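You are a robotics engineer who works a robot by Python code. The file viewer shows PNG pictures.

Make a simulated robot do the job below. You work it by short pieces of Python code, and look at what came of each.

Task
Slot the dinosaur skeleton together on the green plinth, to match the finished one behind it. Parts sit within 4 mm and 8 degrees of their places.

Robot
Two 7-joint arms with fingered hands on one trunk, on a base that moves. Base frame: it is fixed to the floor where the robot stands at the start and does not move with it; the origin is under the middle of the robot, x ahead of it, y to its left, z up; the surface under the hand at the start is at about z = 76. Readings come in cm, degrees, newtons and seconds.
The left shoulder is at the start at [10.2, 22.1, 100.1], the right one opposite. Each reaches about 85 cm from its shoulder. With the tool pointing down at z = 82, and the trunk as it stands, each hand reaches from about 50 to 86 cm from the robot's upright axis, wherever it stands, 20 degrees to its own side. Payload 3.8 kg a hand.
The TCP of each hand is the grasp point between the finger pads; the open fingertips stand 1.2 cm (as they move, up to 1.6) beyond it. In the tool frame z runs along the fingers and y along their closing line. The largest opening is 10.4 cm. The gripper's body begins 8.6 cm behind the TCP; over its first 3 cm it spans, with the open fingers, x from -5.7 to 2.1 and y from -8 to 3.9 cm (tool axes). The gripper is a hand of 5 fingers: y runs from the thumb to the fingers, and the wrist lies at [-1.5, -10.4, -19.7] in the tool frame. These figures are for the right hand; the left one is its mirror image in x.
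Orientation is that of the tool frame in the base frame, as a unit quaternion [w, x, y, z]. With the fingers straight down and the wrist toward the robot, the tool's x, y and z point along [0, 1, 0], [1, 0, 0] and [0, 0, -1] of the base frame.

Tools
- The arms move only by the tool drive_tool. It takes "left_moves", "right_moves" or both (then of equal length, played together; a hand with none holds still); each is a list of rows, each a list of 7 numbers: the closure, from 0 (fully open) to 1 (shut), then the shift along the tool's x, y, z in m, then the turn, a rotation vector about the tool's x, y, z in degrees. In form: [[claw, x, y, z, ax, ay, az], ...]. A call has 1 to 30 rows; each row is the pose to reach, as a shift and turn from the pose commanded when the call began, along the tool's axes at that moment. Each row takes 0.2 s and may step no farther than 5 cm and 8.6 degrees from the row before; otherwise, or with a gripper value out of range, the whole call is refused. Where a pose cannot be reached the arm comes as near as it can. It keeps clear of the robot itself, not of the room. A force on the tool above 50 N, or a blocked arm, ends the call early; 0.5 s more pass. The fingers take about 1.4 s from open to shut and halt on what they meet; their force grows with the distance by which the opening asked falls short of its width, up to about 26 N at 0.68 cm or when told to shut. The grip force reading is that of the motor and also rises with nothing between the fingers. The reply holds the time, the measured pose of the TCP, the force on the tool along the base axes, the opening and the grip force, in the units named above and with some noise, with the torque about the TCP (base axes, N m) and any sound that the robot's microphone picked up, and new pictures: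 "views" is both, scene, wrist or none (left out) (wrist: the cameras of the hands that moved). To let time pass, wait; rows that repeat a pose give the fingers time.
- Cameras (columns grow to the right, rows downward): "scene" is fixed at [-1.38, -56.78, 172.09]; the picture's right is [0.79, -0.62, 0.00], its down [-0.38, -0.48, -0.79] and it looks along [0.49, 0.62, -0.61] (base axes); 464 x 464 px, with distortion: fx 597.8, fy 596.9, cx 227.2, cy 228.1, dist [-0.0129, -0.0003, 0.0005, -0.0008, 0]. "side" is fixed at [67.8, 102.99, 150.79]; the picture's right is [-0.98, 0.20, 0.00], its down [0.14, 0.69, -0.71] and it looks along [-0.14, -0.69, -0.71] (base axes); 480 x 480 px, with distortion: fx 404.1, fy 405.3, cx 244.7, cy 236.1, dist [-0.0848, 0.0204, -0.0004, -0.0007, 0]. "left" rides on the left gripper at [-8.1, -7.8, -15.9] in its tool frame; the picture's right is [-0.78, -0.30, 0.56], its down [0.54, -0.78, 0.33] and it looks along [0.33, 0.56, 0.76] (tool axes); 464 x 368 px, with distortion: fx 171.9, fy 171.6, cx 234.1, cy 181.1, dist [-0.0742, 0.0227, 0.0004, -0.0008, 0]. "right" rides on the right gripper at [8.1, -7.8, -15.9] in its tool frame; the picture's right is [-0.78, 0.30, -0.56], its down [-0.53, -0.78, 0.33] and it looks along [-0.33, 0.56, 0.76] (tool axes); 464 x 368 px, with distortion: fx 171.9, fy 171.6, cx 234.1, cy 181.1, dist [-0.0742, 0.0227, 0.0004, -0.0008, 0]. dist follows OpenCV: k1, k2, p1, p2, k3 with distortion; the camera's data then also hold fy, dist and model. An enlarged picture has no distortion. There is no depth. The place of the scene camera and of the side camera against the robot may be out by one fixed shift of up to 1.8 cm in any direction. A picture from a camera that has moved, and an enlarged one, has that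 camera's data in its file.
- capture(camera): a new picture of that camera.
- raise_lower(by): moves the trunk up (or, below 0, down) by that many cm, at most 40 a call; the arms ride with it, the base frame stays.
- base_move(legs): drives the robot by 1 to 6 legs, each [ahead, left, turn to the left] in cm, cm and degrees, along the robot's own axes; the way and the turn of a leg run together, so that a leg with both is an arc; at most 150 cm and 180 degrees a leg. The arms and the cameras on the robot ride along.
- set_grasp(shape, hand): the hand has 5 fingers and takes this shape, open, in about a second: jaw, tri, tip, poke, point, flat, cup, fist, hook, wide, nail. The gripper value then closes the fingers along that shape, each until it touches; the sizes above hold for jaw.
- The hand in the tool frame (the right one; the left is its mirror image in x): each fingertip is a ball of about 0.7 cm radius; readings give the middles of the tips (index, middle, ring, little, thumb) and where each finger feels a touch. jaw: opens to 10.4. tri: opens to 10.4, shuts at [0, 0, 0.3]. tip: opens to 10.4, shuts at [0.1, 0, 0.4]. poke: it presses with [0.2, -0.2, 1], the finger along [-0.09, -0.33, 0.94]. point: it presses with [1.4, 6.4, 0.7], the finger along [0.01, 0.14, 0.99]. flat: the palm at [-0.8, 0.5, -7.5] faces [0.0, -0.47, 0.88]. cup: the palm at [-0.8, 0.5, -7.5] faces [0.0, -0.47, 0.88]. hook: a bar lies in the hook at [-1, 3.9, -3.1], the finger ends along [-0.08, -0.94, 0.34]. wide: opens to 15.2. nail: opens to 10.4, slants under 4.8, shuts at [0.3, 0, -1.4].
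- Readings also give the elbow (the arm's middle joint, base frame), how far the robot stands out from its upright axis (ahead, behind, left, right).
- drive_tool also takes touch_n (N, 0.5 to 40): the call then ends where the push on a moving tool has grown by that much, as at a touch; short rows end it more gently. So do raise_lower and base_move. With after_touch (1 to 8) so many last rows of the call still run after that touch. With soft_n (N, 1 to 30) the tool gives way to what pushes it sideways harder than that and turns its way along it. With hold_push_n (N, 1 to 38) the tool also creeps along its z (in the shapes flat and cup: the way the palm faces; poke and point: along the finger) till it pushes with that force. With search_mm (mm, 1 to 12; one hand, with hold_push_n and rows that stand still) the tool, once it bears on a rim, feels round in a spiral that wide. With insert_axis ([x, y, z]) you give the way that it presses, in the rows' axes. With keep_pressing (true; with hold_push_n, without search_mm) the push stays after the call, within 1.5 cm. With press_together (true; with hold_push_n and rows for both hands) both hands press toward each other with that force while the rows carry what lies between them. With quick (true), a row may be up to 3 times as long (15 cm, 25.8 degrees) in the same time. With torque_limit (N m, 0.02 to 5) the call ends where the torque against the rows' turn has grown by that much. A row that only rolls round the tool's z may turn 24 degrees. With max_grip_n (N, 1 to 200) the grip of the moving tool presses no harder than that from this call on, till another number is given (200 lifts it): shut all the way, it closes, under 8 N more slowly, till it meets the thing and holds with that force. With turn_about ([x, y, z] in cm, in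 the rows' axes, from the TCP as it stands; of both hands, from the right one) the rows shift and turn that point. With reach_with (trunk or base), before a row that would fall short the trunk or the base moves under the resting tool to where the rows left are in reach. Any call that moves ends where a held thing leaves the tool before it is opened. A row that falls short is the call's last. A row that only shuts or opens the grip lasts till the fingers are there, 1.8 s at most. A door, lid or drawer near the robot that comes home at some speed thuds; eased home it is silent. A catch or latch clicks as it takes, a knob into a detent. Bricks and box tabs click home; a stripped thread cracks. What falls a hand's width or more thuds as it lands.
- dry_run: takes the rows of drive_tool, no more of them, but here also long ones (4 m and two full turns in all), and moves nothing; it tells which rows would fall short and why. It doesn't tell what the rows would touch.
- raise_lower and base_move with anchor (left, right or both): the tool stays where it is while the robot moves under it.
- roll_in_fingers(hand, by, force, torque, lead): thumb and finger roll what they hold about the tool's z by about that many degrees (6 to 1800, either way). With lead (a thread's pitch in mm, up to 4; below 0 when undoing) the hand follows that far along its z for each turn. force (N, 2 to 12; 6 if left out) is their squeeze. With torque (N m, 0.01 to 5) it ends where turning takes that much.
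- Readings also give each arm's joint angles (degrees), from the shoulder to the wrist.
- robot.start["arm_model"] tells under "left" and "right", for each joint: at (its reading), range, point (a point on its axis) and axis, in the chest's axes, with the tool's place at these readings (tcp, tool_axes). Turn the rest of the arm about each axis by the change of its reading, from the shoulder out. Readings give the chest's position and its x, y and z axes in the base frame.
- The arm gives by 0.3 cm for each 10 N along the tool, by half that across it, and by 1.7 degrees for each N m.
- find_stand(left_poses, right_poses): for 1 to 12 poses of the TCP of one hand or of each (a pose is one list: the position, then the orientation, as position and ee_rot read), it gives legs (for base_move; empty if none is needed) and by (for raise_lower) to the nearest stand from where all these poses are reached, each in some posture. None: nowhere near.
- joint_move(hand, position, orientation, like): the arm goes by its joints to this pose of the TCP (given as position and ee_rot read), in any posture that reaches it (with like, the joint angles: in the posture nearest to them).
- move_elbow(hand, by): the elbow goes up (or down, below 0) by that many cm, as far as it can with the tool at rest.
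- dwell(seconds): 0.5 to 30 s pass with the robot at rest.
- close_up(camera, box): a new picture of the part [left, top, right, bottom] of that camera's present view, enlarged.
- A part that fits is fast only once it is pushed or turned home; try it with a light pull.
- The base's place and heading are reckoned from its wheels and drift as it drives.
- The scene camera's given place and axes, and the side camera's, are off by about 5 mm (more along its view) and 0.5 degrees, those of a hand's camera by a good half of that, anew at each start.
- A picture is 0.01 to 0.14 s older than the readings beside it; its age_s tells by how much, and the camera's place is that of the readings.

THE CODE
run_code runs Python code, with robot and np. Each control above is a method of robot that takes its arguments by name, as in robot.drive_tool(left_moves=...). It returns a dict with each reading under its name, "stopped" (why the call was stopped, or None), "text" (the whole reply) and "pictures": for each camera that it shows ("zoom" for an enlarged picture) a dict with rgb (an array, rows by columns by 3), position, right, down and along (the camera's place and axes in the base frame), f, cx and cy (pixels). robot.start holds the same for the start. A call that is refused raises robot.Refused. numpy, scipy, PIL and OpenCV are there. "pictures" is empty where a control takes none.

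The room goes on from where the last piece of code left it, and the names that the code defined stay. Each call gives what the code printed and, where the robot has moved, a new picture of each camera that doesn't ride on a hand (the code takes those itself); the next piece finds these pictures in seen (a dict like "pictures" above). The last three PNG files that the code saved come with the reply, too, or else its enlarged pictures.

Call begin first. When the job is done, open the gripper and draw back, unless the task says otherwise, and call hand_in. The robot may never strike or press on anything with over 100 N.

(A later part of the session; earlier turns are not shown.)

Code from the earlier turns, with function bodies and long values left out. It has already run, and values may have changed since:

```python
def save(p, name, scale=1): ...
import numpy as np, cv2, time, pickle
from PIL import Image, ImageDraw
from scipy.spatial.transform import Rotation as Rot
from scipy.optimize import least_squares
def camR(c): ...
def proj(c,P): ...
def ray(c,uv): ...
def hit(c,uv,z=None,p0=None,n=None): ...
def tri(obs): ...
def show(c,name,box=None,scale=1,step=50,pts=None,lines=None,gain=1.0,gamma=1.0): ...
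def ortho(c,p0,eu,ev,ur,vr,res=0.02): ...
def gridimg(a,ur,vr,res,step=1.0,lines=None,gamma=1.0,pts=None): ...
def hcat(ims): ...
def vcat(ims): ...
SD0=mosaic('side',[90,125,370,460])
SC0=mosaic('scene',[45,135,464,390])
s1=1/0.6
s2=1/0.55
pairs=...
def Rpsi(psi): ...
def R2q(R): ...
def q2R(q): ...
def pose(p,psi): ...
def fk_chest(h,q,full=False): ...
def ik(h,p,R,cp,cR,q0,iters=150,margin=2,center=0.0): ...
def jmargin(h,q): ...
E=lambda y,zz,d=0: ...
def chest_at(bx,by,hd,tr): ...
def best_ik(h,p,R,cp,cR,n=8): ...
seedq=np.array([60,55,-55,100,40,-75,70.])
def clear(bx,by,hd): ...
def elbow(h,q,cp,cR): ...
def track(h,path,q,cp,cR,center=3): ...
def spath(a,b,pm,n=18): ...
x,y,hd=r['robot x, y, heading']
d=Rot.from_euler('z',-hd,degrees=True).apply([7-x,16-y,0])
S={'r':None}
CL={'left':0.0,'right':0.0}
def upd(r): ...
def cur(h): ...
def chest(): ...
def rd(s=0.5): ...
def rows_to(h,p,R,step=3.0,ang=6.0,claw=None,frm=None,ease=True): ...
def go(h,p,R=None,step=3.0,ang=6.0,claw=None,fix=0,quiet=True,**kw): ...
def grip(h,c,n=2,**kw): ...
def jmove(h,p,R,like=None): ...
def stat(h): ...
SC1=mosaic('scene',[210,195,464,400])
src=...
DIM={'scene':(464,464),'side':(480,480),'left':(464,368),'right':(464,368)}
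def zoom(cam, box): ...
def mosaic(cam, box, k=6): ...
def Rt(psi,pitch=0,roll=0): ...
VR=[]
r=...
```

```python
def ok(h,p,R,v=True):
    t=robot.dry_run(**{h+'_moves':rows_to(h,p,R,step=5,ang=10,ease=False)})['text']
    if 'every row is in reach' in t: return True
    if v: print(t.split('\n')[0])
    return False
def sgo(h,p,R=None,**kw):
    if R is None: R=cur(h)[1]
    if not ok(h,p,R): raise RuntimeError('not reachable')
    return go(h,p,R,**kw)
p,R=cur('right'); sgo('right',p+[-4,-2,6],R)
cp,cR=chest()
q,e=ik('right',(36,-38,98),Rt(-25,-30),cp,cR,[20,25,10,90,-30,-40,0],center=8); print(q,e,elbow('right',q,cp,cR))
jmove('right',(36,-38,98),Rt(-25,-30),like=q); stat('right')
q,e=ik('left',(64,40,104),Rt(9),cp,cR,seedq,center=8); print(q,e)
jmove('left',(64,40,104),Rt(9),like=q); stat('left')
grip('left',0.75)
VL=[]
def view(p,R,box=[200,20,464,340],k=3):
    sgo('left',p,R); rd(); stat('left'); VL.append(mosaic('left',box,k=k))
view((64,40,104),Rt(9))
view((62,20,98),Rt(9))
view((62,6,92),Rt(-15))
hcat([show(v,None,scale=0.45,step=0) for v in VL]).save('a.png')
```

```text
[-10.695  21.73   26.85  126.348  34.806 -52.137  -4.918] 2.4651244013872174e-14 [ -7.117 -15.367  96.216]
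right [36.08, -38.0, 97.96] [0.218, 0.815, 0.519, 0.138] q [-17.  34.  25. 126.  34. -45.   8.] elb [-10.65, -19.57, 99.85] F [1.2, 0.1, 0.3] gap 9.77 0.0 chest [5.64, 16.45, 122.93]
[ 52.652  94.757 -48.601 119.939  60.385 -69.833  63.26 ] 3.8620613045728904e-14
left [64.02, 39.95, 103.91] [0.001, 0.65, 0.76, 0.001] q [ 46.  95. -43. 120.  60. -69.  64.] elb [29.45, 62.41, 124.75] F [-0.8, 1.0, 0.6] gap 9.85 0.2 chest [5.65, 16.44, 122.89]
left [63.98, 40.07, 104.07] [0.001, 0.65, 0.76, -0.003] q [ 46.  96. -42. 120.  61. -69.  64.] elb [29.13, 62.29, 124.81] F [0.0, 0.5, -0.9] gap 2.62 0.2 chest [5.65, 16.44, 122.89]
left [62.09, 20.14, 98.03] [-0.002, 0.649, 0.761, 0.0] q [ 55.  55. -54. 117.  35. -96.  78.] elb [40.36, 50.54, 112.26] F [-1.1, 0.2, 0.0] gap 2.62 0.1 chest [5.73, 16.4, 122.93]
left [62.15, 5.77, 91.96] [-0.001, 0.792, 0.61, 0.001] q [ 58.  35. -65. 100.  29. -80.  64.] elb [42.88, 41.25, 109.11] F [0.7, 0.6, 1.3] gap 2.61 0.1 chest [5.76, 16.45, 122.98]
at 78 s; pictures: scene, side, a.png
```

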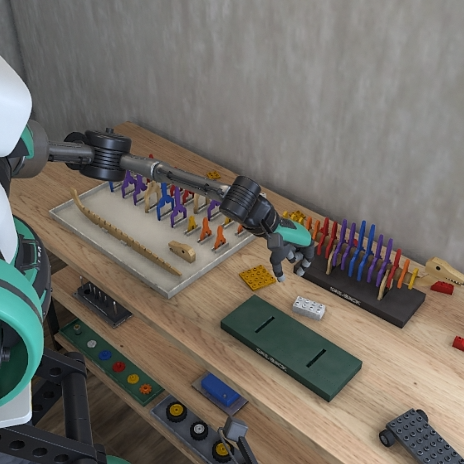

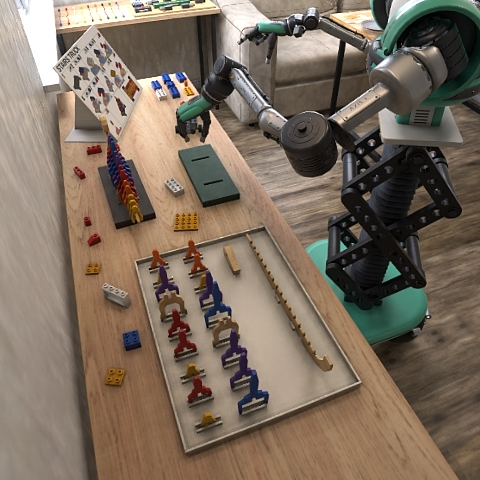

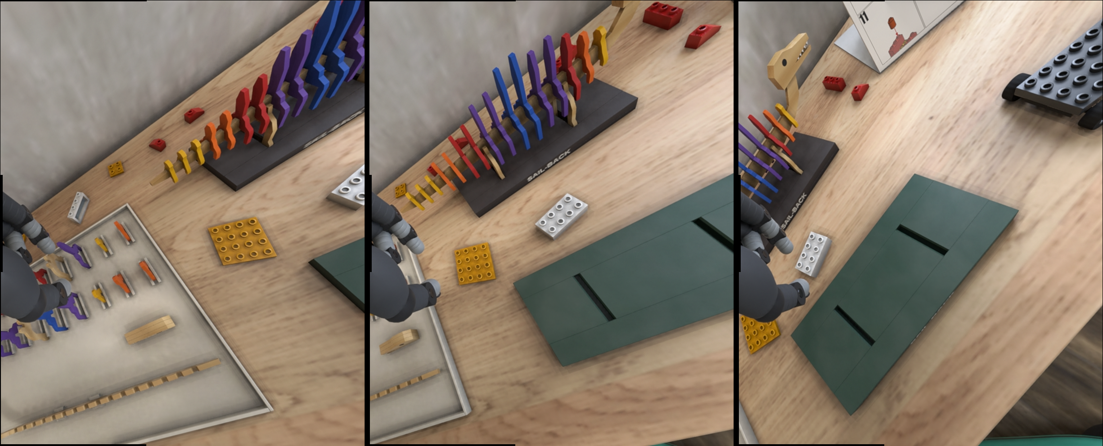

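```python
def tview(p,R,**k):
    try: view(p,R,**k)
    except RuntimeError as e: print('skip',p)
tview((58,8,86),Rt(9))
tview((60,-4,87),Rt(9))
tview((58,-6,98),Rt(-45))
tview((56,6,95),Rt(-75))
tview((60,14,96),Rt(-20,-20))
tview((66,18,97),Rt(10,-20,-15))
tview((68,14,99),Rt(40))
tview((70,36,99),Rt(25))
tview((66,55,99),Rt(9))
tview((66,76,99),Rt(9))
tview((54,74,98),Rt(9,-20))
tview((52,58,97),Rt(0,-25))
tview((56,48,97),Rt(-40))
pickle.dump((VL,VR),open('views.pkl','wb'))
n=len(VL); print(n)
vcat([hcat([show(v,None,scale=0.3,step=0) for v in VL[i:i+5]]) for i in range(3,n,5)]).save('a.png')
```

```text
left [58.06, 8.15, 85.83] [0.003, 0.651, 0.759, -0.001] q [ 49.  32. -67. 101.  16. -93.  89.] elb [40.51, 40.39, 105.38] F [-0.9, 0.1, 0.3] gap 2.61 0.0 chest [5.76, 16.46, 122.98]
left [59.95, -4.04, 86.86] [-0.001, 0.649, 0.761, 0.0] q [ 58.   8. -68.  73.  15. -92.  86.] elb [40.54, 27.51, 106.99] F [0.5, -0.2, 1.0] gap 2.61 0.0 chest [5.76, 16.44, 122.96]
left [57.98, -6.07, 98.12] [0.0, 0.923, 0.384, 0.002] q [ 67.  22. -64.  91.  42. -74.  38.] elb [44.21, 33.67, 111.21] F [0.3, 0.0, -0.1] gap 2.61 0.1 chest [5.67, 16.41, 123.05]
left [55.95, 5.77, 95.03] [0.0, 0.991, 0.131, 0.0] q [ 58.  46. -60. 105.  70. -61.  -3.] elb [42.2, 46.85, 111.21] F [0.5, -0.4, 0.1] gap 2.61 0.1 chest [5.66, 16.41, 123.07]
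left [60.04, 14.13, 95.99] [0.142, 0.808, 0.564, 0.096] q [ 38.  58. -53. 127.  11. -68.  68.] elb [36.73, 53.38, 109.34] F [-1.1, 0.0, -0.2] gap 2.6 0.0 chest [5.72, 16.42, 122.98]
left [65.97, 18.19, 97.18] [0.21, 0.61, 0.762, 0.052] q [ 35.  51. -45. 120.   3. -82.  90.] elb [36.82, 50.74, 106.91] F [-0.6, 0.0, -0.5] gap 2.6 0.0 chest [5.72, 16.42, 122.98]
left [68.09, 13.84, 98.95] [0.0, 0.423, 0.906, -0.002] q [  58.   22.  -44.   85.   11. -115.   86.] elb [43.05, 34.86, 108.01] F [0.6, 0.2, 0.3] gap 2.6 0.0 chest [5.72, 16.42, 123.01]
left [69.95, 36.01, 98.98] [-0.001, 0.538, 0.843, 0.001] q [ 35.  61. -25. 105.  33. -92.  67.] elb [36.44, 54.67, 110.93] F [-0.2, 0.0, -0.2] gap 2.6 0.1 chest [5.67, 16.38, 123.1]
left [66.12, 54.9, 99.06] [-0.002, 0.647, 0.762, 0.001] q [ 19. 116. -43. 105.  78. -32.  50.] elb [27.01, 60.64, 133.88] F [0.4, 0.0, 0.5] gap 2.6 0.0 chest [5.68, 16.39, 123.06]
left [66.05, 76.14, 99.03] [0.0, 0.651, 0.759, -0.001] q [ 42. 105. -65.  64. 122. -37. -17.] elb [26.29, 63.09, 127.27] F [-0.2, -0.2, 0.7] gap 2.6 0.0 chest [5.67, 16.39, 123.06]
left [54.02, 74.07, 97.65] [0.115, 0.639, 0.749, 0.13] q [  77.  134. -103.  102.  132.   -7.  -37.] elb [9.37, 63.51, 127.34] F [-0.5, -0.1, 0.0] gap 2.6 0.1 chest [5.66, 16.39, 123.06]
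left [51.85, 57.96, 97.17] [0.151, 0.689, 0.692, 0.154] q [  66.  139. -105.  131.  134.   15.  -43.] elb [8.34, 62.06, 131.48] F [1.0, -0.7, -0.4] gap 2.6 0.0 chest [5.66, 16.4, 123.06]
left [55.96, 47.99, 97.03] [0.0, 0.907, 0.421, 0.002] q [ 43. 120. -68. 117. 130. -26. -42.] elb [20.89, 62.77, 132.93] F [0.0, 0.3, 0.1] gap 2.6 0.1 chest [5.66, 16.39, 123.08]
16
at 132 s; pictures: scene, side, a.png
```

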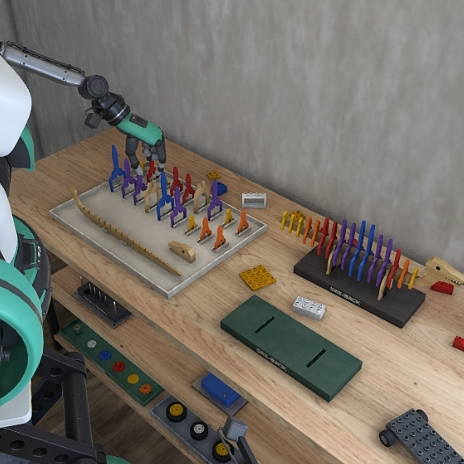

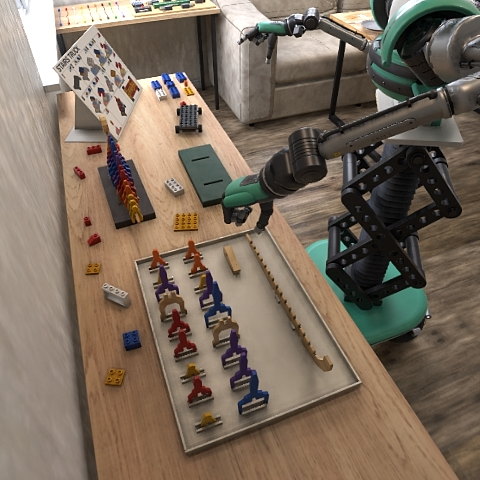

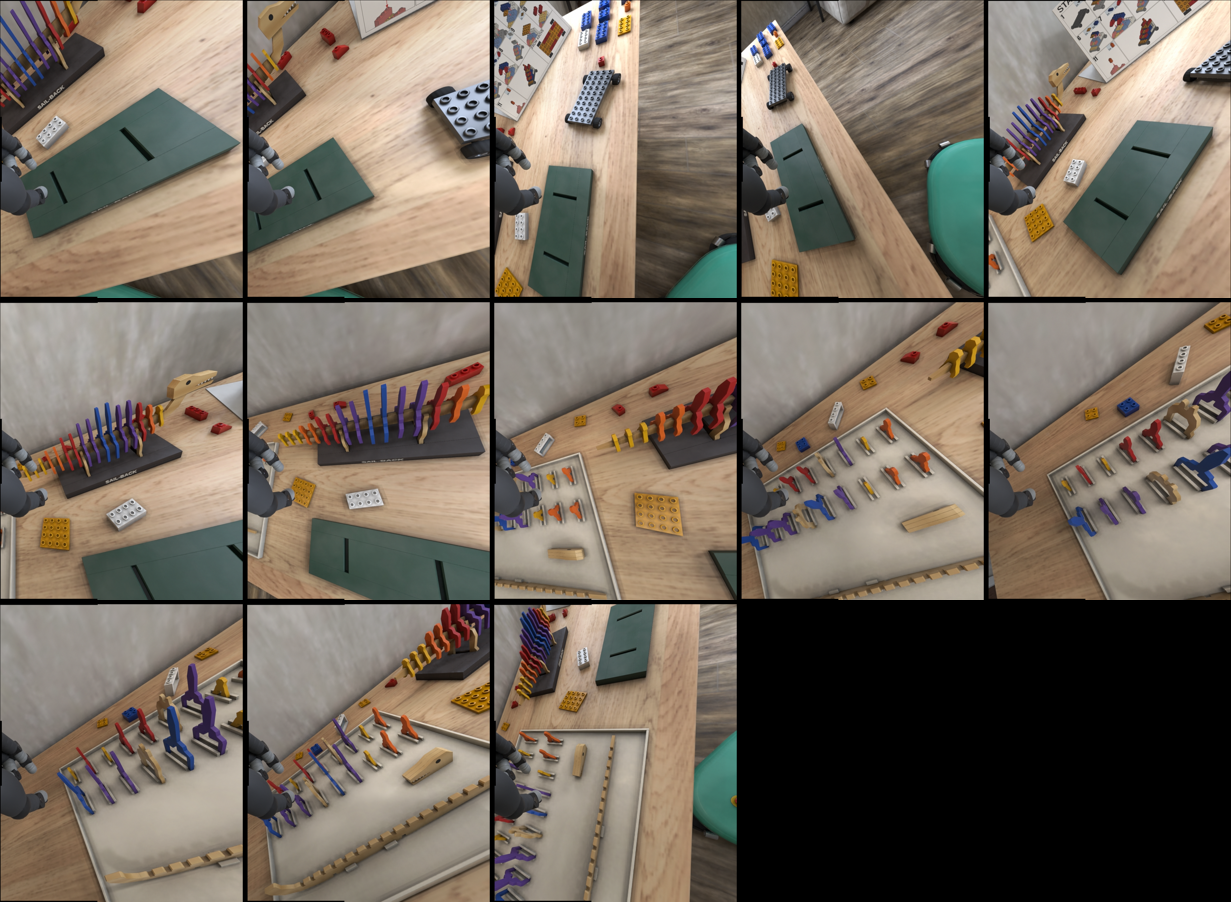

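```python
src=r'''
from scipy.ndimage import map_coordinates
def rotv(v): return Rot.from_rotvec(np.radians(v)).as_matrix()
def Rz(a):
    a=np.radians(a); c,s=np.cos(a),np.sin(a); return np.array([[c,-s,0],[s,c,0],[0,0,1.]])
def mk(poly,t,p,R,**k):
    poly=np.asarray(poly,float); return dict(poly=poly,t=t,p=np.asarray(p,float),R=R,**k)
def verts(o):
    P=o['poly']; n=len(P); V=np.zeros((2*n,3)); V[:n,0]=V[n:,0]=P[:,0]; V[:n,2]=V[n:,2]=P[:,1]; V[:n,1]=-o['t']/2; V[n:,1]=o['t']/2
    return V@o['R'].T+o['p']
def inpoly(P,pts):
    x,y=pts[...,0],pts[...,1]; ins=np.zeros(x.shape,bool); Q=np.roll(P,-1,0)
    for (x1,y1),(x2,y2) in zip(P,Q):
        if y1!=y2: ins^=((y1>y)!=(y2>y))&(x<(x2-x1)*(y-y1)/(y2-y1)+x1)
    return ins
def occl(o,C,X,eps=0.06,ns=10):
    a=(X-o['p'])@o['R']; c=(C-o['p'])@o['R']; d=c-a; L=np.linalg.norm(d,axis=1); d=d/L[:,None]; d[np.abs(d)<1e-9]=1e-9
    P=o['poly']; lo=np.array([P[:,0].min(),-o['t']/2,P[:,1].min()])+0.004; hi=np.array([P[:,0].max(),o['t']/2,P[:,1].max()])-0.004
    t1=(lo-a)/d; t2=(hi-a)/d; tn=np.maximum(np.minimum(t1,t2).max(1),eps); tf=np.minimum(np.maximum(t1,t2).min(1),L)
    m=tf>tn; out=np.zeros(len(X),bool)
    if m.any():
        ts=tn[m,None]+(tf-tn)[m,None]*np.linspace(0.001,0.999,ns)[None]; q=a[m,None]+d[m,None]*ts[...,None]
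        out[m]=inpoly(P,q[...,[0,2]]).any(1)
    return out
def edges(o,C,crease=True):
    P=o['poly']; n=len(P); c=(C-o['p'])@o['R']; D=np.roll(P,-1,0)-P
    sg=np.sign(np.sum(P[:,0]*np.roll(P[:,1],-1)-np.roll(P[:,0],-1)*P[:,1])); N=sg*np.c_[D[:,1],-D[:,0]]; N/=np.maximum(np.linalg.norm(N,axis=1,keepdims=True),1e-9)
    fs=((c[[0,2]]-P)*N).sum(1)>0; f0=c[1]<-o['t']/2; f1=c[1]>o['t']/2; E=[]; skip=o.get('skip',())
    for i in range(n):
        j=(i+1)%n
        if i not in skip:
            for f,off in((f0,0),(f1,n)):
                if f!=fs[i]: E.append((i+off,j+off,1))
                elif f and crease: E.append((i+off,j+off,0))
        if i in skip or (i-1)%n in skip: continue
        cvx=sg*(D[i-1,0]*D[i,1]-D[i-1,1]*D[i,0])>0
        if fs[i]!=fs[i-1]:
            if cvx: E.append((i,i+n,1))
        elif fs[i] and crease and N[i]@N[i-1]<0.87: E.append((i,i+n,0))
    return E
def samples(o,c,others,sp=6,crease=True):
    V=verts(o); C=c['position']; E=edges(o,C,crease); A=[];B=[];Sx=[];Si=[]
    dep=(V-C)@c['along']; uv=proj(c,V)
    for a,b,sil in E:
        if min(dep[a],dep[b])<3: continue
        L=np.linalg.norm(uv[a]-uv[b])
        if L<5: continue
        k=int(min(o.get('maxn',40),max(1,(L-4)//sp))); m=min(0.4,3/L); s=m+(1-2*m)*(np.arange(k)+.5)/k
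        A+=[a]*k;B+=[b]*k;Sx+=list(s);Si+=[sil]*k
    if not A: return None
    A=np.array(A);B=np.array(B);Sx=np.array(Sx);Si=np.array(Si); X=V[A]*(1-Sx[:,None])+V[B]*Sx[:,None]; x=proj(c,X)
    H,W=c['rgb'].shape[:2]; m=(x[:,0]>8)&(x[:,1]>8)&(x[:,0]<W-9)&(x[:,1]<H-9)
    if 'valid' in c:
        if 'verode' not in c: c['verode']=cv2.erode(c['valid'].astype('uint8'),np.ones((13,13),'uint8'))>0
        m[m]=c['verode'][x[m,1].astype(int),x[m,0].astype(int)]
    for q in [o]+[q for q in others if q is not o]:
        if not m.any(): return None
        m[m]=~occl(q,C,X[m])
    if 'filt' in o: m&=o['filt'](X)
    if 'maskf' in c: m&=c['maskf'](X,x)
    if not m.any(): return None
    t=uv[B]-uv[A]; t/=np.linalg.norm(t,axis=1,keepdims=True)
    return dict(A=A[m],B=B[m],s=Sx[m],sil=Si[m],x=x[m],t=t[m],n=np.c_[-t[m,1],t[m,0]],X=X[m])
def search(c,sm,r,thr=5.0):
    if 'f32' not in c: c['f32']=cv2.GaussianBlur(np.asarray(c['rgb']).astype('float32'),(0,0),0.7)
    off=np.arange(-r-2,r+2.01,0.5); tg=np.array([-2,-1,0,1,2.])
    P=sm['x'][:,None,None,:]+sm['n'][:,None,None,:]*off[None,:,None,None]+sm['t'][:,None,None,:]*tg[None,None,:,None]
    N=len(P); Q=P.reshape(N,-1,2).astype('float32')
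    v=cv2.remap(c['f32'],Q[...,0],Q[...,1],cv2.INTER_LINEAR,borderMode=cv2.BORDER_REPLICATE).reshape(N,len(off),5,3).mean(2)
    g=np.linalg.norm(v[:,2:]-v[:,:-2],axis=2); o=off[1:-1]
    pk=(g[:,1:-1]>=g[:,:-2])&(g[:,1:-1]>=g[:,2:]); sc=g[:,1:-1]*pk*np.exp(-0.5*(o[1:-1]/(0.7*r))**2)
    k=sc.argmax(1)+1; i=np.arange(N); a,b,d=g[i,k-1],g[i,k],g[i,k+1]
    dl=np.clip(0.5*(a-d)/np.minimum(a-2*b+d,-1e-6),-1,1); e=o[k]+0.5*dl
    sm['e']=e; sm['g']=b; sm['good']=(b>thr)&(np.abs(e)<=r)&(sc.max(1)>0); sm['m']=sm['x']+sm['n']*e[:,None]
    return sm
def fit(build,x0,sig,radii,sp=6,crease=True,thr=5.0,verbose=False,fs=0.6,extra=None,wpx=1.0):
    # build(x)->(objs to fit, occluders, cams); sig: prior sigmas about x0
    x0=np.array(x0,float); x=x0.copy(); sig=np.array(sig,float)
    for r in radii:
        objs,occ,cams=build(x); M=[]
        for ci,c in enumerate(cams):
            for oi,o in enumerate(objs):
                if 'only' in o and not o['only'](ci,c): continue
                sm=samples(o,c,objs+occ,sp,crease)
                if sm is None: continue
                search(c,sm,r*c.get('rs',1),thr); g=sm['good']
                if g.any(): M.append((ci,oi,{k:v[g] for k,v in sm.items()},len(g)))
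        if not M: return x,None
        def res(x):
            objs,occ,cams=build(x); V=[verts(o) for o in objs]; out=[]; k=0
            while k<len(M):
                ci=M[k][0]; k2=k
                while k2<len(M) and M[k2][0]==ci: k2+=1
                X=np.vstack([V[oi][s['A']]*(1-s['s'][:,None])+V[oi][s['B']]*s['s'][:,None] for _,oi,s,_ in M[k:k2]])
                out.append(((proj(cams[ci],X)-np.vstack([s['m'] for _,_,s,_ in M[k:k2]]))*np.vstack([s['n'] for _,_,s,_ in M[k:k2]])).sum(1)); k=k2
            return np.concatenate(out)
        e0=res(x); h=np.minimum(sig*0.01,0.002); J=np.stack([(res(x+np.eye(len(x))[i]*h[i])-e0)/h[i] for i in range(len(x))],1)
        w0=np.concatenate([np.minimum(s['g']/20,1)*np.where(s['sil']>0,1,0.6)*cams[ci].get('w',1) for ci,_,s,_ in M])*wpx
        if extra is not None:
            x0e=extra(x); Je=np.stack([(extra(x+np.eye(len(x))[i]*h[i])-x0e)/h[i] for i in range(len(x))],1)
        dx=np.zeros(len(x))
        for it in range(14):
            s_=max(fs,r*0.5*0.7**it,r*0.12); e=e0+J@dx; w=w0/(1+(e/s_)**2)
            Hm=J.T@(J*w[:,None])+np.diag(1/sig**2); gv=J.T@(w*e0)+(x-x0)/sig**2
            if extra is not None: Hm=Hm+Je.T@Je; gv=gv+Je.T@x0e
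            dx=-np.linalg.solve(Hm,gv)
        x=x+dx; e=e0+J@dx
        if verbose: print('r',r,'n',len(e),'med %.2f'%np.median(np.abs(e)),'inl %.2f'%np.mean(np.abs(e)<1))
    k=0; per=[]
    for ci,oi,s,nt in M:
        n=len(s['A']); s['r']=e[k:k+n]; per.append((ci,oi,nt,int((np.abs(s['r'])<1).sum()),float(np.median(np.abs(s['r']))))); k+=n
    return x,dict(M=M,per=per,sd=np.sqrt(np.diag(np.linalg.inv(Hm))),med=float(np.median(np.abs(e))),inl=int((np.abs(e)<1).sum()),tot=sum(m[3] for m in M))
def overlay(c,objs,occ=(),name=None,scale=1,pad=30,box=None,gamma=0.8):
    pts=[]
    for o in objs:
        sm=samples(dict(o,maxn=300),c,[q for q in list(objs)+list(occ) if q is not o],sp=5/scale)
        if sm is not None: pts.append(sm['x'])
    H,W=c['rgb'].shape[:2]
    if not pts: return Image.new('RGB',(10,10))
    pts=np.vstack(pts)
    if box is None: box=[max(0,pts[:,0].min()-pad),max(0,pts[:,1].min()-pad),min(W,pts[:,0].max()+pad),min(H,pts[:,1].max()+pad)]
    box=[int(b) for b in box]; im=show(c,None,box,scale,step=0,gamma=gamma); d=ImageDraw.Draw(im)
    for p in pts:
        x,y=(p[0]-box[0]+.5)*scale-.5,(p[1]-box[1]+.5)*scale-.5; d.point((round(x),round(y)),fill=(0,255,0))
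    if name: im.save(name)
    return im
def corr(c,k):
    # k: shift (camera axes, cm), turn (camera axes, deg), focal scale (percent)
    R=camR(c); R2=(R.T@rotv(k[3:6])).T; d=dict(c); d['position']=c['position']+R.T@k[:3]; d['right'],d['down'],d['along']=R2; d['f']=c['f']*(1+k[6]/100)
    if 'fy' in c: d['fy']=c['fy']*(1+k[6]/100)
    return d
def prep(c):
    if 'f32' not in c: c['f32']=cv2.GaussianBlur(np.asarray(c['rgb']).astype('float32'),(0,0),0.7)
    if 'valid' in c and 'verode' not in c: c['verode']=cv2.erode(c['valid'].astype('uint8'),np.ones((13,13),'uint8'))>0
    return c
def box(w,l,h,p,yaw,**k): return mk([(-w/2,0),(w/2,0),(w/2,h),(-w/2,h)],l,p,Rz(yaw),**k)
'''
open('lib5.py','w').write(src); exec(src)
# rough start from left views: plinth corners picked in VL[2] and VL[0]
v=VL[2]; o=np.array([738,0]); print(v['rgb'].shape, VL[0]['rgb'].shape, VL[1]['rgb'].shape)
Pl=hit(v,(np.array([[914,175],[1019,210],[851,414],[792,337]])-o)/0.45,z=77.8); print(Pl)
print(hit(VL[0],np.array([[128,205],[272,411]])/0.45,z=77.7))
print(hit(VL[1],(np.array([[479,208],[637,95],[601,80]])-[369,0])/0.45,z=77.8))
```

```text
(992, 811, 3) (992, 811, 3) (992, 811, 3)
[[ 66.861 -10.898  77.8  ]
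 [ 56.085 -12.971  77.8  ]
 [ 51.452  14.741  77.8  ]
 [ 62.019  16.671  77.8  ]]
[[80.533 34.683 77.7  ]
 [47.172 29.132 77.7  ]]
[[76.166 17.326 77.8  ]
 [81.989 -9.178 77.8  ]
 [87.98  -7.692 77.8  ]]
at 132 s; pictures: none, as the robot has not moved
```

```python
for c in VL+VR+[SD0,SC0,SC1]: prep(c)
def statics(x):
    zt=x[0]; G=box(x[1],x[2],x[3],[x[4],x[5],zt],x[6],name='G'); K=box(x[1],x[2],x[3],[x[7],x[8],zt],x[9],name='K')
    c=np.array([x[10],x[11],zt]); R=Rz(x[12]); W,L,t,h=x[13:17]
    T=[box(t,L,h,c+R@[s*(W-t)/2,0,0],x[12],name='T') for s in(-1,1)]+[box(t,W,h,c+R@[0,s*(L-t)/2,0],x[12]+90,name='T') for s in(-1,1)]
    for o in [G,K]+T: o['filt']=(lambda X,zt=zt: X[:,2]>zt+0.5); o['maxn']=60
    return [G,K]+T
xs0=np.array([76,11,28,1.9,59.1,1.9,9.8,84.3,5.3,12.2,60.3,54.5,9.2,34,46,0.4,1.8]); ss=np.array([1,.5,.5,.01,1,1,2,1,1,2,1,1,2,1,1,.15,.5])
def b1(x): return statics(x[:17]),[],[corr(c,x[17:24]) for c in VL]
sk=[.3,.3,.3,.4,.4,.4,.2]
t=time.time()
x,inf=fit(b1,np.r_[xs0,np.zeros(7)],np.r_[ss,sk],[14,10,6,4,2,2],verbose=True,sp=8); print(x,inf['sd'],time.time()-t,sep='\n')
for ci in range(len(VL)): print(ci,[(oi,nt,ni,round(m,2)) for c_,oi,nt,ni,m in inf['per'] if c_==ci])
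o,_,cs=b1(x); hcat([overlay(cs[i],o,scale=0.7) for i in (0,2)]).save('a.png')
```

```text
r 14 n 4298 med 1.01 inl 0.50
r 10 n 4266 med 0.81 inl 0.58
r 6 n 4153 med 0.59 inl 0.63
r 4 n 3975 med 0.49 inl 0.68
r 2 n 3629 med 0.40 inl 0.79
r 2 n 3619 med 0.40 inl 0.79
[76.402 11.014 28.039  1.9   59.029  1.829  9.705 83.803  5.818 12.729 60.197 54.692  9.756 34.394 46.013  0.001  1.482 -0.182 -0.049 -0.239  0.085  0.172
 -0.226  0.07 ]
[0.02  0.007 0.009 0.01  0.008 0.007 0.023 0.013 0.011 0.046 0.007 0.007 0.018 0.011 0.009 0.005 0.017 0.015 0.016 0.022 0.017 0.02  0.011 0.066]
0.8027870655059814
0 [(0, 30, 27, 0.47), (1, 113, 61, 0.56), (2, 40, 40, 0.13), (3, 74, 50, 0.57), (4, 122, 122, 0.21)]
1 [(0, 117, 75, 0.85), (1, 133, 86, 0.7), (2, 38, 4, 1.15), (3, 14, 4, 0.65), (4, 112, 75, 0.9)]
2 [(0, 175, 48, 1.21), (1, 82, 43, 0.93), (4, 4, 4, 0.75)]
3 [(0, 190, 131, 0.21), (1, 109, 12, 1.61)]
4 [(0, 119, 95, 0.52), (1, 56, 49, 0.23)]
5 [(0, 128, 128, 0.41), (1, 32, 5, 0.36)]
6 [(0, 137, 122, 0.33), (1, 16, 16, 0.13)]
7 [(0, 175, 40, 0.52), (1, 89, 15, 1.42), (4, 70, 3, 1.45)]
8 [(0, 74, 62, 0.22), (1, 123, 82, 0.1), (4, 89, 56, 0.47)]
9 [(0, 102, 79, 0.24), (1, 161, 93, 0.33), (2, 6, 4, 0.42), (3, 16, 4, 0.83), (4, 98, 57, 0.58)]
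10 [(0, 26, 16, 0.93), (1, 71, 17, 1.65), (3, 62, 0, 1.67), (4, 101, 100, 0.21)]
11 [(1, 30, 16, 0.37), (3, 122, 96, 0.26), (4, 73, 22, 1.12), (5, 89, 60, 0.07)]
12 [(3, 107, 106, 0.37), (5, 91, 86, 0.4)]
13 [(3, 122, 78, 0.43), (4, 1, 0, 1.8), (5, 105, 94, 0.21)]
14 [(1, 75, 11, 1.28), (3, 118, 16, 1.26), (4, 85, 76, 0.1), (5, 99, 52, 0.14)]
15 [(0, 80, 69, 0.17), (1, 72, 48, 0.12), (2, 79, 79, 0.06), (3, 67, 19, 0.52), (4, 107, 107, 0.24)]
at 132 s; pictures: a.png
```

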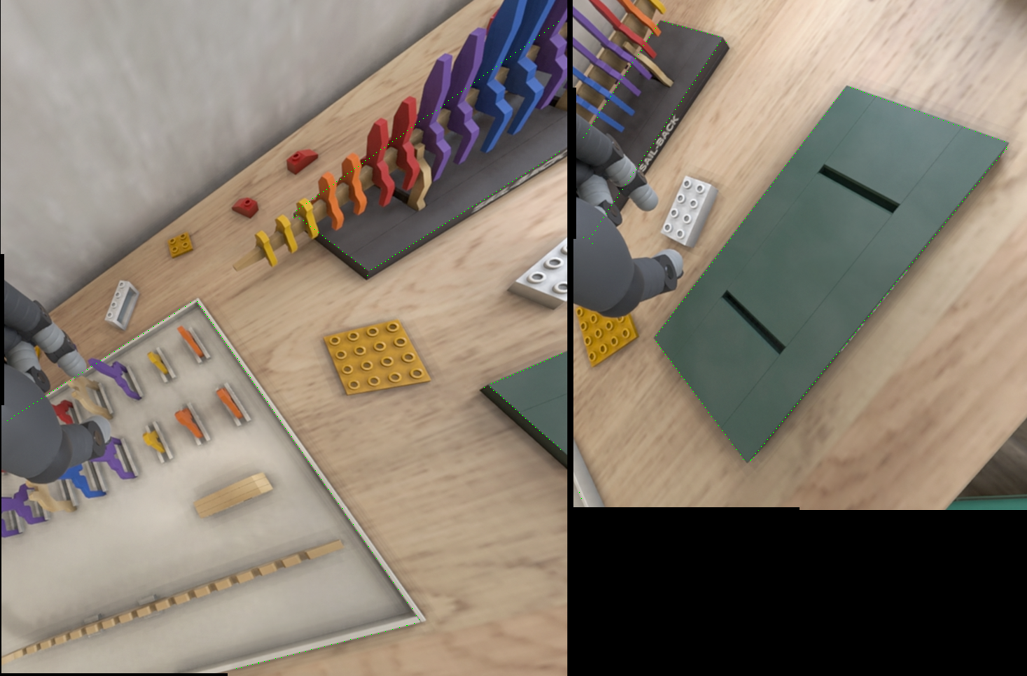

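```python
def handmask_left(c):
    # drop points hidden by the hand: polygon in normalised image coordinates
    poly=np.array([[-3,-0.62],[-0.25,-0.33],[-0.05,-0.08],[0.06,0.08],[0.13,0.28],[0.12,0.42],[-0.1,0.56],[-0.4,0.8],[-3,1.5]])
    return lambda X,x,c=c: ~inpoly(poly,(x-[c['cx'],c['cy']])/c['f'])
for c in VL: c['maskf']=handmask_left(c)
def flat(w,l,p,yaw,**k):
    return mk([(-w/2,-l/2),(w/2,-l/2),(w/2,l/2),(-w/2,l/2)],0.001,p,Rz(yaw)@rotv([-90,0,0]),**k)
def statics(x):
    zt=x[0]; G=box(x[1],x[2],x[3],[x[4],x[5],zt],x[6],name='G'); K=box(x[1],x[2],x[3],[x[7],x[8],zt],x[9],name='K')
    c=np.array([x[10],x[11],zt]); R=Rz(x[12]); W,L,t,h=x[13:17]
    T=[box(t,L,h,c+R@[s*(W-t)/2,0,0],x[12],name='T') for s in(-1,1)]+[box(t,W,h,c+R@[0,s*(L-t)/2,0],x[12]+90,name='T') for s in(-1,1)]
    for o in T: o['filt']=(lambda X,zt=zt: X[:,2]>zt+0.5); o['maxn']=30
    SL=[flat(x[17],x[18],G['p']+G['R']@[0,y,x[3]+0.002],x[6],name='S') for y in x[19:21]]
    return [G,K]+T+SL
xs0=np.array([76.2,11,28,1.9,59.05,1.85,9.7,83.9,5.7,12.6,60.2,54.65,9.7,34.4,46.3,0.4,1.7,6.0,1.0,6.6,-6.6]); ss=np.array([1,.5,.5,.3,1,1,2,1,1,2,1,1,2,1,1,.002,.5,.3,.3,.5,.5]); NS=len(xs0)
def b1(x): return statics(x[:NS]),[],[corr(c,x[NS:NS+7]) for c in VL]
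x,inf=fit(b1,np.r_[xs0,np.zeros(7)],np.r_[ss,sk],[8,6,5,4,3,3,2,2],verbose=True,sp=8); print(x,inf['sd'],sep='\n')
for ci in range(len(VL)): print(ci,[(oi,nt,ni,round(m,2)) for c_,oi,nt,ni,m in inf['per'] if c_==ci])
o,_,cs=b1(x); hcat([overlay(cs[i],o[:1]+o[6:],scale=1.2) for i in (2,7)]).save('a.png'); x1=x
```

```text
r 8 n 4112 med 0.75 inl 0.57
r 6 n 4096 med 0.57 inl 0.64
r 5 n 4062 med 0.54 inl 0.65
r 4 n 4018 med 0.51 inl 0.67
r 3 n 3927 med 0.47 inl 0.70
r 3 n 3916 med 0.46 inl 0.71
r 2 n 3711 med 0.41 inl 0.76
r 2 n 3718 med 0.42 inl 0.76
[76.165 10.982 28.017  2.14  59.008  1.855  9.663 83.761  5.829 12.615 60.223 54.519  9.691 34.381 46.408  0.399  1.703  5.853  0.818  6.395 -6.798 -0.269
  0.073 -0.263  0.206  0.302 -0.265  0.241]
[0.017 0.006 0.008 0.012 0.006 0.007 0.02  0.011 0.008 0.033 0.008 0.007 0.022 0.014 0.012 0.002 0.018 0.019 0.006 0.006 0.005 0.013 0.014 0.021 0.015 0.017
 0.009 0.063]
0 [(0, 48, 48, 0.13), (1, 124, 83, 0.22), (2, 22, 21, 0.39), (3, 22, 20, 0.68), (4, 61, 61, 0.12)]
1 [(0, 88, 54, 0.78), (1, 152, 93, 0.6), (2, 25, 22, 0.55), (4, 24, 3, 1.27), (6, 47, 46, 0.29), (7, 41, 29, 0.13)]
2 [(0, 174, 75, 1.35), (1, 77, 28, 1.14), (4, 1, 1, 0.21), (6, 45, 28, 0.43), (7, 45, 42, 0.8)]
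3 [(0, 162, 108, 0.5), (1, 123, 15, 1.2), (6, 42, 29, 0.42), (7, 57, 57, 0.14)]
4 [(0, 114, 86, 0.45), (1, 69, 65, 0.2), (7, 42, 16, 1.47)]
5 [(0, 128, 118, 0.34), (6, 34, 16, 1.01), (7, 30, 30, 0.48)]
6 [(0, 132, 102, 0.56), (1, 15, 15, 0.42), (6, 33, 33, 0.47), (7, 27, 25, 0.7)]
7 [(0, 184, 40, 0.97), (1, 103, 7, 1.6), (4, 23, 10, 1.01), (6, 48, 45, 0.27), (7, 48, 30, 0.37)]
8 [(0, 54, 54, 0.19), (1, 152, 110, 0.19), (4, 18, 13, 0.93), (6, 49, 49, 0.41), (7, 25, 20, 0.33)]
9 [(0, 113, 92, 0.24), (1, 161, 128, 0.19), (2, 7, 5, 0.59), (3, 4, 3, 0.38), (4, 13, 12, 0.27), (6, 42, 16, 1.66), (7, 51, 4, 1.88)]
10 [(0, 45, 36, 0.35), (1, 90, 30, 1.39), (3, 20, 2, 1.83), (4, 52, 51, 0.37)]
11 [(1, 44, 8, 1.2), (3, 39, 39, 0.19), (4, 37, 17, 0.93), (5, 20, 10, 0.9)]
12 [(3, 53, 53, 0.12), (5, 44, 42, 0.47)]
13 [(3, 60, 42, 0.55), (4, 1, 0, 1.09), (5, 52, 48, 0.13)]
14 [(1, 92, 43, 0.85), (2, 17, 0, 1.95), (3, 44, 11, 1.17), (4, 42, 39, 0.25), (5, 22, 16, 0.63)]
15 [(0, 128, 105, 0.21), (1, 107, 83, 0.17), (2, 41, 41, 0.41), (3, 6, 5, 0.22), (4, 61, 61, 0.23), (6, 33, 19, 0.96), (7, 33, 33, 0.31)]
at 132 s; pictures: a.png
```

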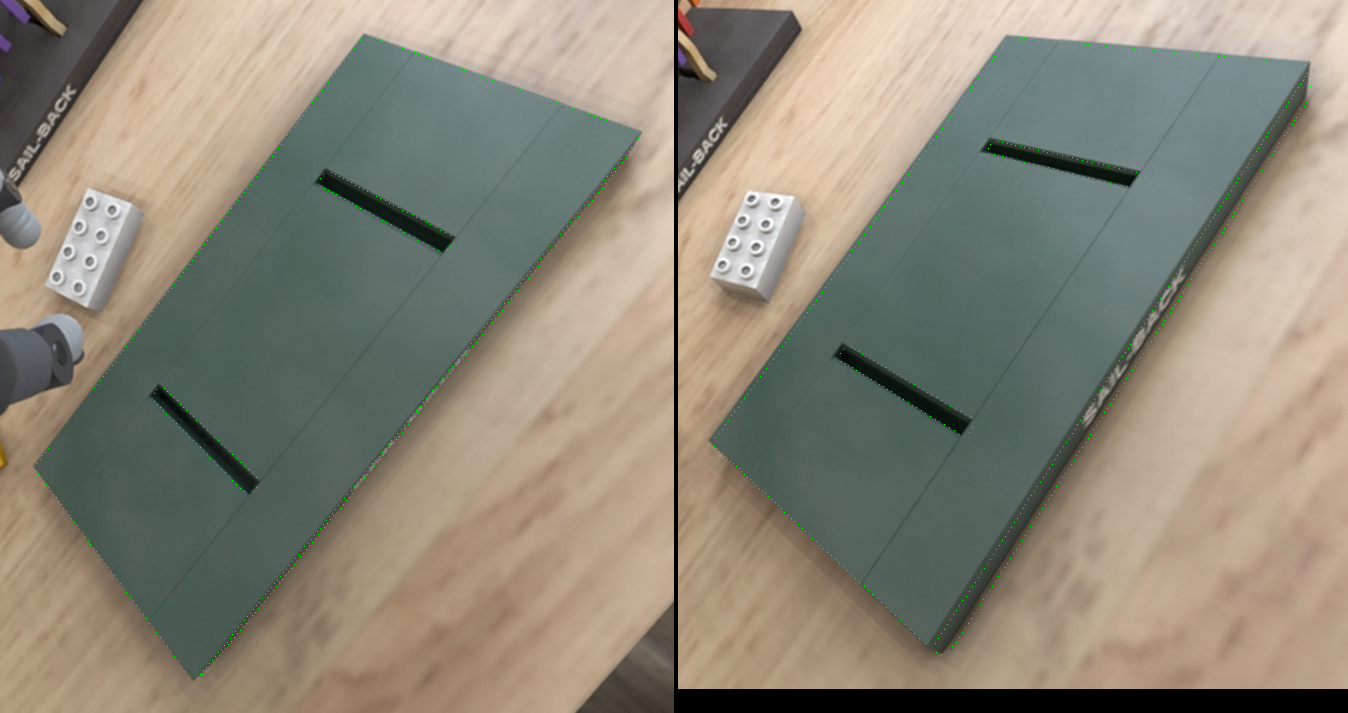

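```python
o,_,_=b1(x1); G=o[0]; cT=np.array([x1[10],x1[11],x1[0]+x1[16]]); RT=Rz(x1[12])
tc=lambda sx,sy: cT+RT@[sx*x1[13]/2,sy*x1[14]/2,0]; gc=lambda sx,sy: G['p']+G['R']@[sx*5.5,sy*14,x1[3]]
W3={'trayFR':tc(1,-1),'trayNR':tc(-1,-1),'trayNL':tc(-1,1),'trayFL':tc(1,1),'plFL':gc(1,1),'plNL':gc(-1,1),'plFR':gc(1,-1)}
K0={}
for nm,c,i,s in [('side',SD0,0,s1),('scene',SC0,1,s2)]:
    f=lambda k: np.r_[(proj(corr(c,np.r_[k,0]),np.array(list(W3.values())))-np.array([pairs[n][i] for n in W3])*s).ravel(),k[:3]/1,k[3:]/0.5]
    r_=least_squares(f,np.zeros(6)); K0[nm]=np.r_[r_.x,0]; print(nm,r_.x,np.abs(r_.fun[:14]).max())
NV=len(VL)
def b2(x):
    k=x[NS:NS+7]; pv=x[NS+21:].reshape(-1,6)
    return statics(x[:NS]),[],[corr(corr(c,k),np.r_[pv[i],0]) for i,c in enumerate(VL)]+[corr(SD0,x[NS+7:NS+14]),corr(SC0,x[NS+14:NS+21]),corr(SC1,x[NS+14:NS+21])]
x0=np.r_[x1[:NS],np.zeros(7),K0['side'],K0['scene'],np.zeros(6*NV)]; x0[NS:NS+7]=x1[NS:]; x0[3]=2.0; x0[0]+=0.14; x0[16]-=0.14
sg=np.r_[ss,sk,[1,1,1,.5,.5,.5,.2]*2,[.05,.05,.05,.08,.08,.08]*NV]
t=time.time(); x,inf=fit(b2,x0,sg,[7,6,5,4,3,3,2,2],verbose=True,sp=8); print(time.time()-t); print(x[:NS]); print(x[NS:NS+21].reshape(3,7))
o,_,cs=b2(x); x2=x
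for ci in range(len(cs)):
    s=''
    if ci<NV:
        c0=corr(VL[ci],x[NS:NS+7]); P=VL[ci]['hand'][0]; s=str(cs[ci]['position']-c0['position'])+str(np.degrees(Rot.from_matrix(camR(cs[ci]).T@camR(c0)).as_rotvec()))
    print(ci,s,[(oi,nt,ni) for c_,oi,nt,ni,m in inf['per'] if c_==ci])
```

```text
side [ 0.228  0.977 -0.266  0.448 -0.223 -0.218] 4.068410080467174
scene [-0.318  0.728  1.355  0.197 -0.495 -0.471] 3.9161002090061174
r 7 n 6028 med 0.22 inl 0.80
r 6 n 6053 med 0.21 inl 0.83
r 5 n 6013 med 0.19 inl 0.85
r 4 n 5957 med 0.19 inl 0.87
r 3 n 5894 med 0.18 inl 0.89
r 3 n 5888 med 0.18 inl 0.89
r 2 n 5784 med 0.18 inl 0.93
r 2 n 5776 med 0.18 inl 0.93
4.64049768447876
[76.117 11.003 28.041  2.14  59.058  1.828  9.796 83.822  5.847 12.814 60.189 54.52   9.802 34.45  46.449  0.395  1.695  5.893  0.823  6.443 -6.783]
[[-0.195  0.064 -0.153  0.133  0.198 -0.352 -0.042]
 [ 0.209  0.928  0.363  0.383 -0.199 -0.202 -0.188]
 [ 0.136  0.57   1.838  0.077 -0.675 -0.354 -0.061]]
0 [-0.026 -0.02  -0.009][-0.012  0.019  0.013] [(0, 48, 48), (1, 124, 83), (2, 22, 22), (3, 22, 20), (4, 61, 61)]
1 [0.055 0.021 0.025][0.035 0.004 0.009] [(0, 86, 85), (1, 152, 117), (2, 25, 24), (4, 24, 24), (6, 47, 47), (7, 39, 13)]
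2 [-0.006  0.02  -0.043][-0.009  0.037 -0.014] [(0, 172, 142), (1, 77, 71), (4, 2, 2), (6, 45, 31), (7, 45, 45)]
3 [-0.091 -0.011  0.126][ 0.029 -0.125  0.026] [(0, 161, 157), (1, 124, 112), (6, 42, 29), (7, 57, 57)]
4 [ 0.072 -0.044 -0.008][-0.062 -0.039  0.006] [(0, 115, 104), (1, 69, 66), (7, 42, 29)]
5 [ 0.032 -0.008 -0.016][ 0.015 -0.058 -0.089] [(0, 128, 126), (6, 36, 25), (7, 30, 30)]
6 [-0.017 -0.01   0.022][-0.047  0.004 -0.   ] [(0, 132, 127), (1, 15, 15), (6, 33, 33), (7, 27, 27)]
7 [-0.05  -0.029 -0.131][ 0.015  0.107 -0.004] [(0, 184, 177), (1, 103, 98), (4, 24, 24), (6, 48, 48), (7, 48, 32)]
8 [-0.017  0.081  0.01 ][-0.007 -0.012 -0.014] [(0, 54, 53), (1, 152, 114), (4, 18, 18), (6, 49, 49), (7, 24, 6)]
9 [ 0.027 -0.031  0.025][-0.037 -0.017  0.012] [(0, 113, 112), (1, 161, 127), (2, 7, 5), (3, 4, 3), (4, 13, 13), (6, 42, 29), (7, 51, 51)]
10 [-0.045 -0.012 -0.029][-0.027  0.079 -0.04 ] [(0, 45, 44), (1, 90, 68), (3, 20, 20), (4, 52, 52)]
11 [0.004 0.003 0.017][ 0.064  0.009 -0.047] [(1, 43, 24), (3, 39, 39), (4, 37, 36), (5, 21, 18)]
12 [-0.017  0.005 -0.005][ 0.005  0.037 -0.011] [(3, 52, 52), (5, 44, 42)]
13 [-0.007  0.024  0.005][0.018 0.01  0.026] [(3, 60, 51), (4, 1, 1), (5, 52, 48)]
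14 [0.105 0.04  0.021][-0.014 -0.091  0.105] [(1, 90, 71), (2, 17, 9), (3, 44, 39), (4, 42, 39), (5, 22, 19)]
15 [-0.022 -0.028 -0.008][-0.015  0.061  0.029] [(0, 128, 111), (1, 107, 81), (2, 41, 41), (3, 6, 5), (4, 61, 61), (6, 35, 35), (7, 33, 33)]
16  [(0, 207, 205), (1, 217, 196), (2, 66, 49), (3, 66, 62), (4, 62, 36), (5, 66, 47), (6, 44, 16), (7, 42, 16)]
17  [(0, 198, 131), (1, 209, 124), (2, 68, 50), (3, 66, 43), (4, 68, 66), (5, 66, 47), (6, 57, 38), (7, 57, 14)]
18  [(0, 224, 216), (1, 209, 162), (3, 30, 6), (4, 39, 13), (6, 57, 38), (7, 57, 40)]
at 132 s; pictures: none, as the robot has not moved
```

```python
KL=x2[NS:NS+7].copy(); KSD=x2[NS+7:NS+14].copy(); KSC=x2[NS+14:NS+21].copy()
ST,_,CS=b2(x2); CVL=CS[:NV]; cSD,cSC0,cSC1=CS[NV:]
TO=np.array([x2[10],x2[11],0]); TRm=Rz(x2[12])
ims=[]
for c in [cSD,CVL[11],CVL[12]]:
    ims.append(gridimg(ortho(c,TO+[0,0,77.1],TRm[:,0],TRm[:,1],(-17.5,17.5),(-24,24),0.07),(-17.5,17.5),(-24,24),0.07,step=2))
hcat(ims).save('a.png')
```

```text
at 132 s; pictures: a.png
```

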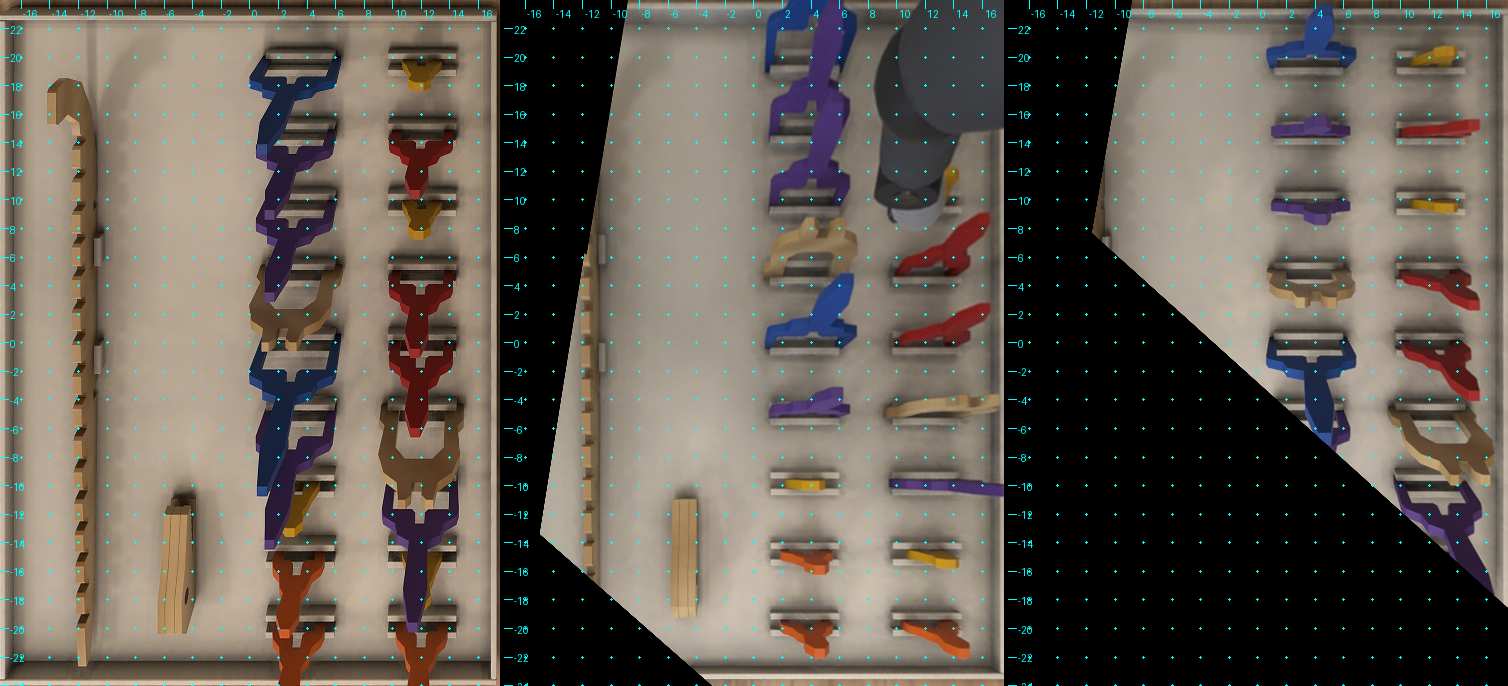

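```python
HALF={ # from the top centre round to the slot's roof; z=0 at the slot's end
'B':[(0.35,9.1),(0.78,5.95),(0.62,1.43),(1.38,0.98),(1.62,0.26),(2.62,-0.42),(2.92,-1.2),(2.72,-5.3),(2.08,-5.3),(2.05,-1.2),(0.6,-1.2),(0.33,-0.87),(0.33,0)],
'P':[(0.35,7.55),(0.78,5.07),(0.62,1.43),(1.33,1.0),(1.55,0.25),(2.4,-0.4),(2.7,-1.2),(2.55,-4.6),(1.92,-4.6),(1.92,-1.2),(0.6,-1.2),(0.33,-0.87),(0.33,0)],
'R':[(0.35,5.8),(0.76,4.07),(0.62,1.43),(1.15,1.0),(1.28,0.2),(2.05,-0.45),(2.22,-1.2),(2.12,-3.4),(1.48,-3.4),(1.48,-1.2),(0.6,-1.2),(0.33,-0.87),(0.33,0)],
'O':[(0.33,4.2),(0.76,3.3),(0.62,1.43),(1.0,0.9),(1.1,0.1),(1.7,-0.5),(1.82,-1.2),(1.75,-2.4),(1.1,-2.4),(1.1,-1.2),(0.6,-1.2),(0.33,-0.87),(0.33,0)],
'Y':[(0.3,2.93),(0.75,2.53),(0.64,1.48),(0.85,0.9),(0.95,0.3),(1.3,-0.4),(1.42,-1.2),(0.6,-1.2),(0.33,-0.87),(0.33,0)],
'L':[(0.33,0),(0.33,0.9),(0.62,1.35),(1.08,1.35),(1.3,-0.15),(2.3,-0.95),(2.72,-2.4),(2.6,-5.15),(2.92,-5.7),(2.92,-7.2),(2.7,-7.45),(1.62,-7.45),(1.62,-2.95),(0.88,-2.02)]}
HALF={k:np.array(v,float) for k,v in HALF.items()}
full=lambda h: np.vstack([h,h[::-1]*[-1,1]])
TRAY={}
for row,xt,s in [('n',3.6,'BPPLBPYOO'),('f',12.1,'YRYRRLPYO')]:
    for i,k in enumerate(s): TRAY[row+str(i)]=dict(k=k,xt=xt,yt=20-5*i)
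names=list(TRAY); types=list(HALF); off=np.cumsum([0]+[HALF[k].size for k in types])
zf=76.5
rails=[]
for n in names:
    d=TRAY[n]
    for s in(-1,1): rails.append(box(4.8,0.4,0.7,TO+TRm@[d['xt'],d['yt']+s*0.55,zf],x2[12]))
def b3(x,cams=None):
    Hs={k:x[off[i]:off[i+1]].reshape(-1,2) for i,k in enumerate(types)}; t=x[off[-1]]; P=x[off[-1]+1:off[-1]+1+6*18].reshape(18,6); O=[]
    for n,p in zip(names,P):
        d=TRAY[n]; R=TRm@rotv(p[3:]); zb=HALF[d['k']][:,1].min()
        O.append(mk(full(Hs[d['k']]),t,TO+TRm@[d['xt']+p[0],d['yt']+p[1],zf+p[2]]+R@[0,0,-zb],R,name=n,k=d['k'],maxn=12))
    pv=x[off[-1]+1+6*18:].reshape(-1,6)
    return O,rails+ST[2:6],[corr(c,np.r_[pv[i],0]) for i,c in enumerate(tv)]
tv=[cSD,cSC0]+[CVL[i] for i in (0,10,11,12,13,14,15)]
x0=np.r_[np.concatenate([HALF[k].ravel() for k in types]),0.6,np.zeros(6*18),np.zeros(6*len(tv))]
sg=np.r_[np.full(off[-1],0.001),0.001,[.3,.2,.4,1.5,.3,.5]*18,[.01,.01,.01,.01,.01,.01]*len(tv)]
t=time.time(); x,inf=fit(b3,x0,sg,[8,6,4],verbose=True,sp=6,crease=False); print(time.time()-t)
print(x[off[-1]+1:off[-1]+1+6*18].reshape(18,6)); x3=x
O,occ,cs=b3(x); hcat([overlay(cs[0],O,occ,scale=0.8),overlay(cs[1],O,occ,scale=1.0)]).save('a.png')
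```

```text
r 8 n 4279 med 0.85 inl 0.55
r 6 n 4325 med 0.71 inl 0.61
r 4 n 4279 med 0.66 inl 0.64
4.112749338150024
[[-0.072 -0.359 -0.368  0.109  0.161  0.367]
 [-0.067 -0.273 -0.277  0.035  0.076  0.29 ]
 [-0.059 -0.169 -0.291 -0.192  0.067  0.252]
 [-0.071 -0.099 -0.271 -0.158 -0.049  0.12 ]
 [-0.091 -0.015 -0.366 -0.264  0.348  0.057]
 [-0.088  0.084 -0.28  -0.289  0.442 -0.007]
 [-0.077  0.195  0.497 -0.234 -0.039  0.059]
 [-0.076  0.291  0.062 -0.148  0.097 -0.076]
 [-0.07   0.374  0.047 -0.121 -0.037 -0.101]
 [ 0.058 -0.194 -0.109  0.606  0.013  0.073]
 [-0.047 -0.304  0.008 -0.308 -0.037  0.238]
 [ 0.045 -0.16   0.126  0.219 -0.041  0.001]
 [-0.054 -0.096 -0.004 -0.37  -0.08  -0.082]
 [-0.039 -0.033  0.013 -0.675 -0.127 -0.124]
 [-0.062  0.091 -0.264 -0.023  0.033  0.089]
 [-0.053  0.175 -0.252 -0.207 -0.153 -0.094]
 [-0.044  0.308  0.517  0.049 -0.039  0.015]
 [-0.056  0.366  0.056 -0.227 -0.068 -0.172]]
at 132 s; pictures: a.png
```

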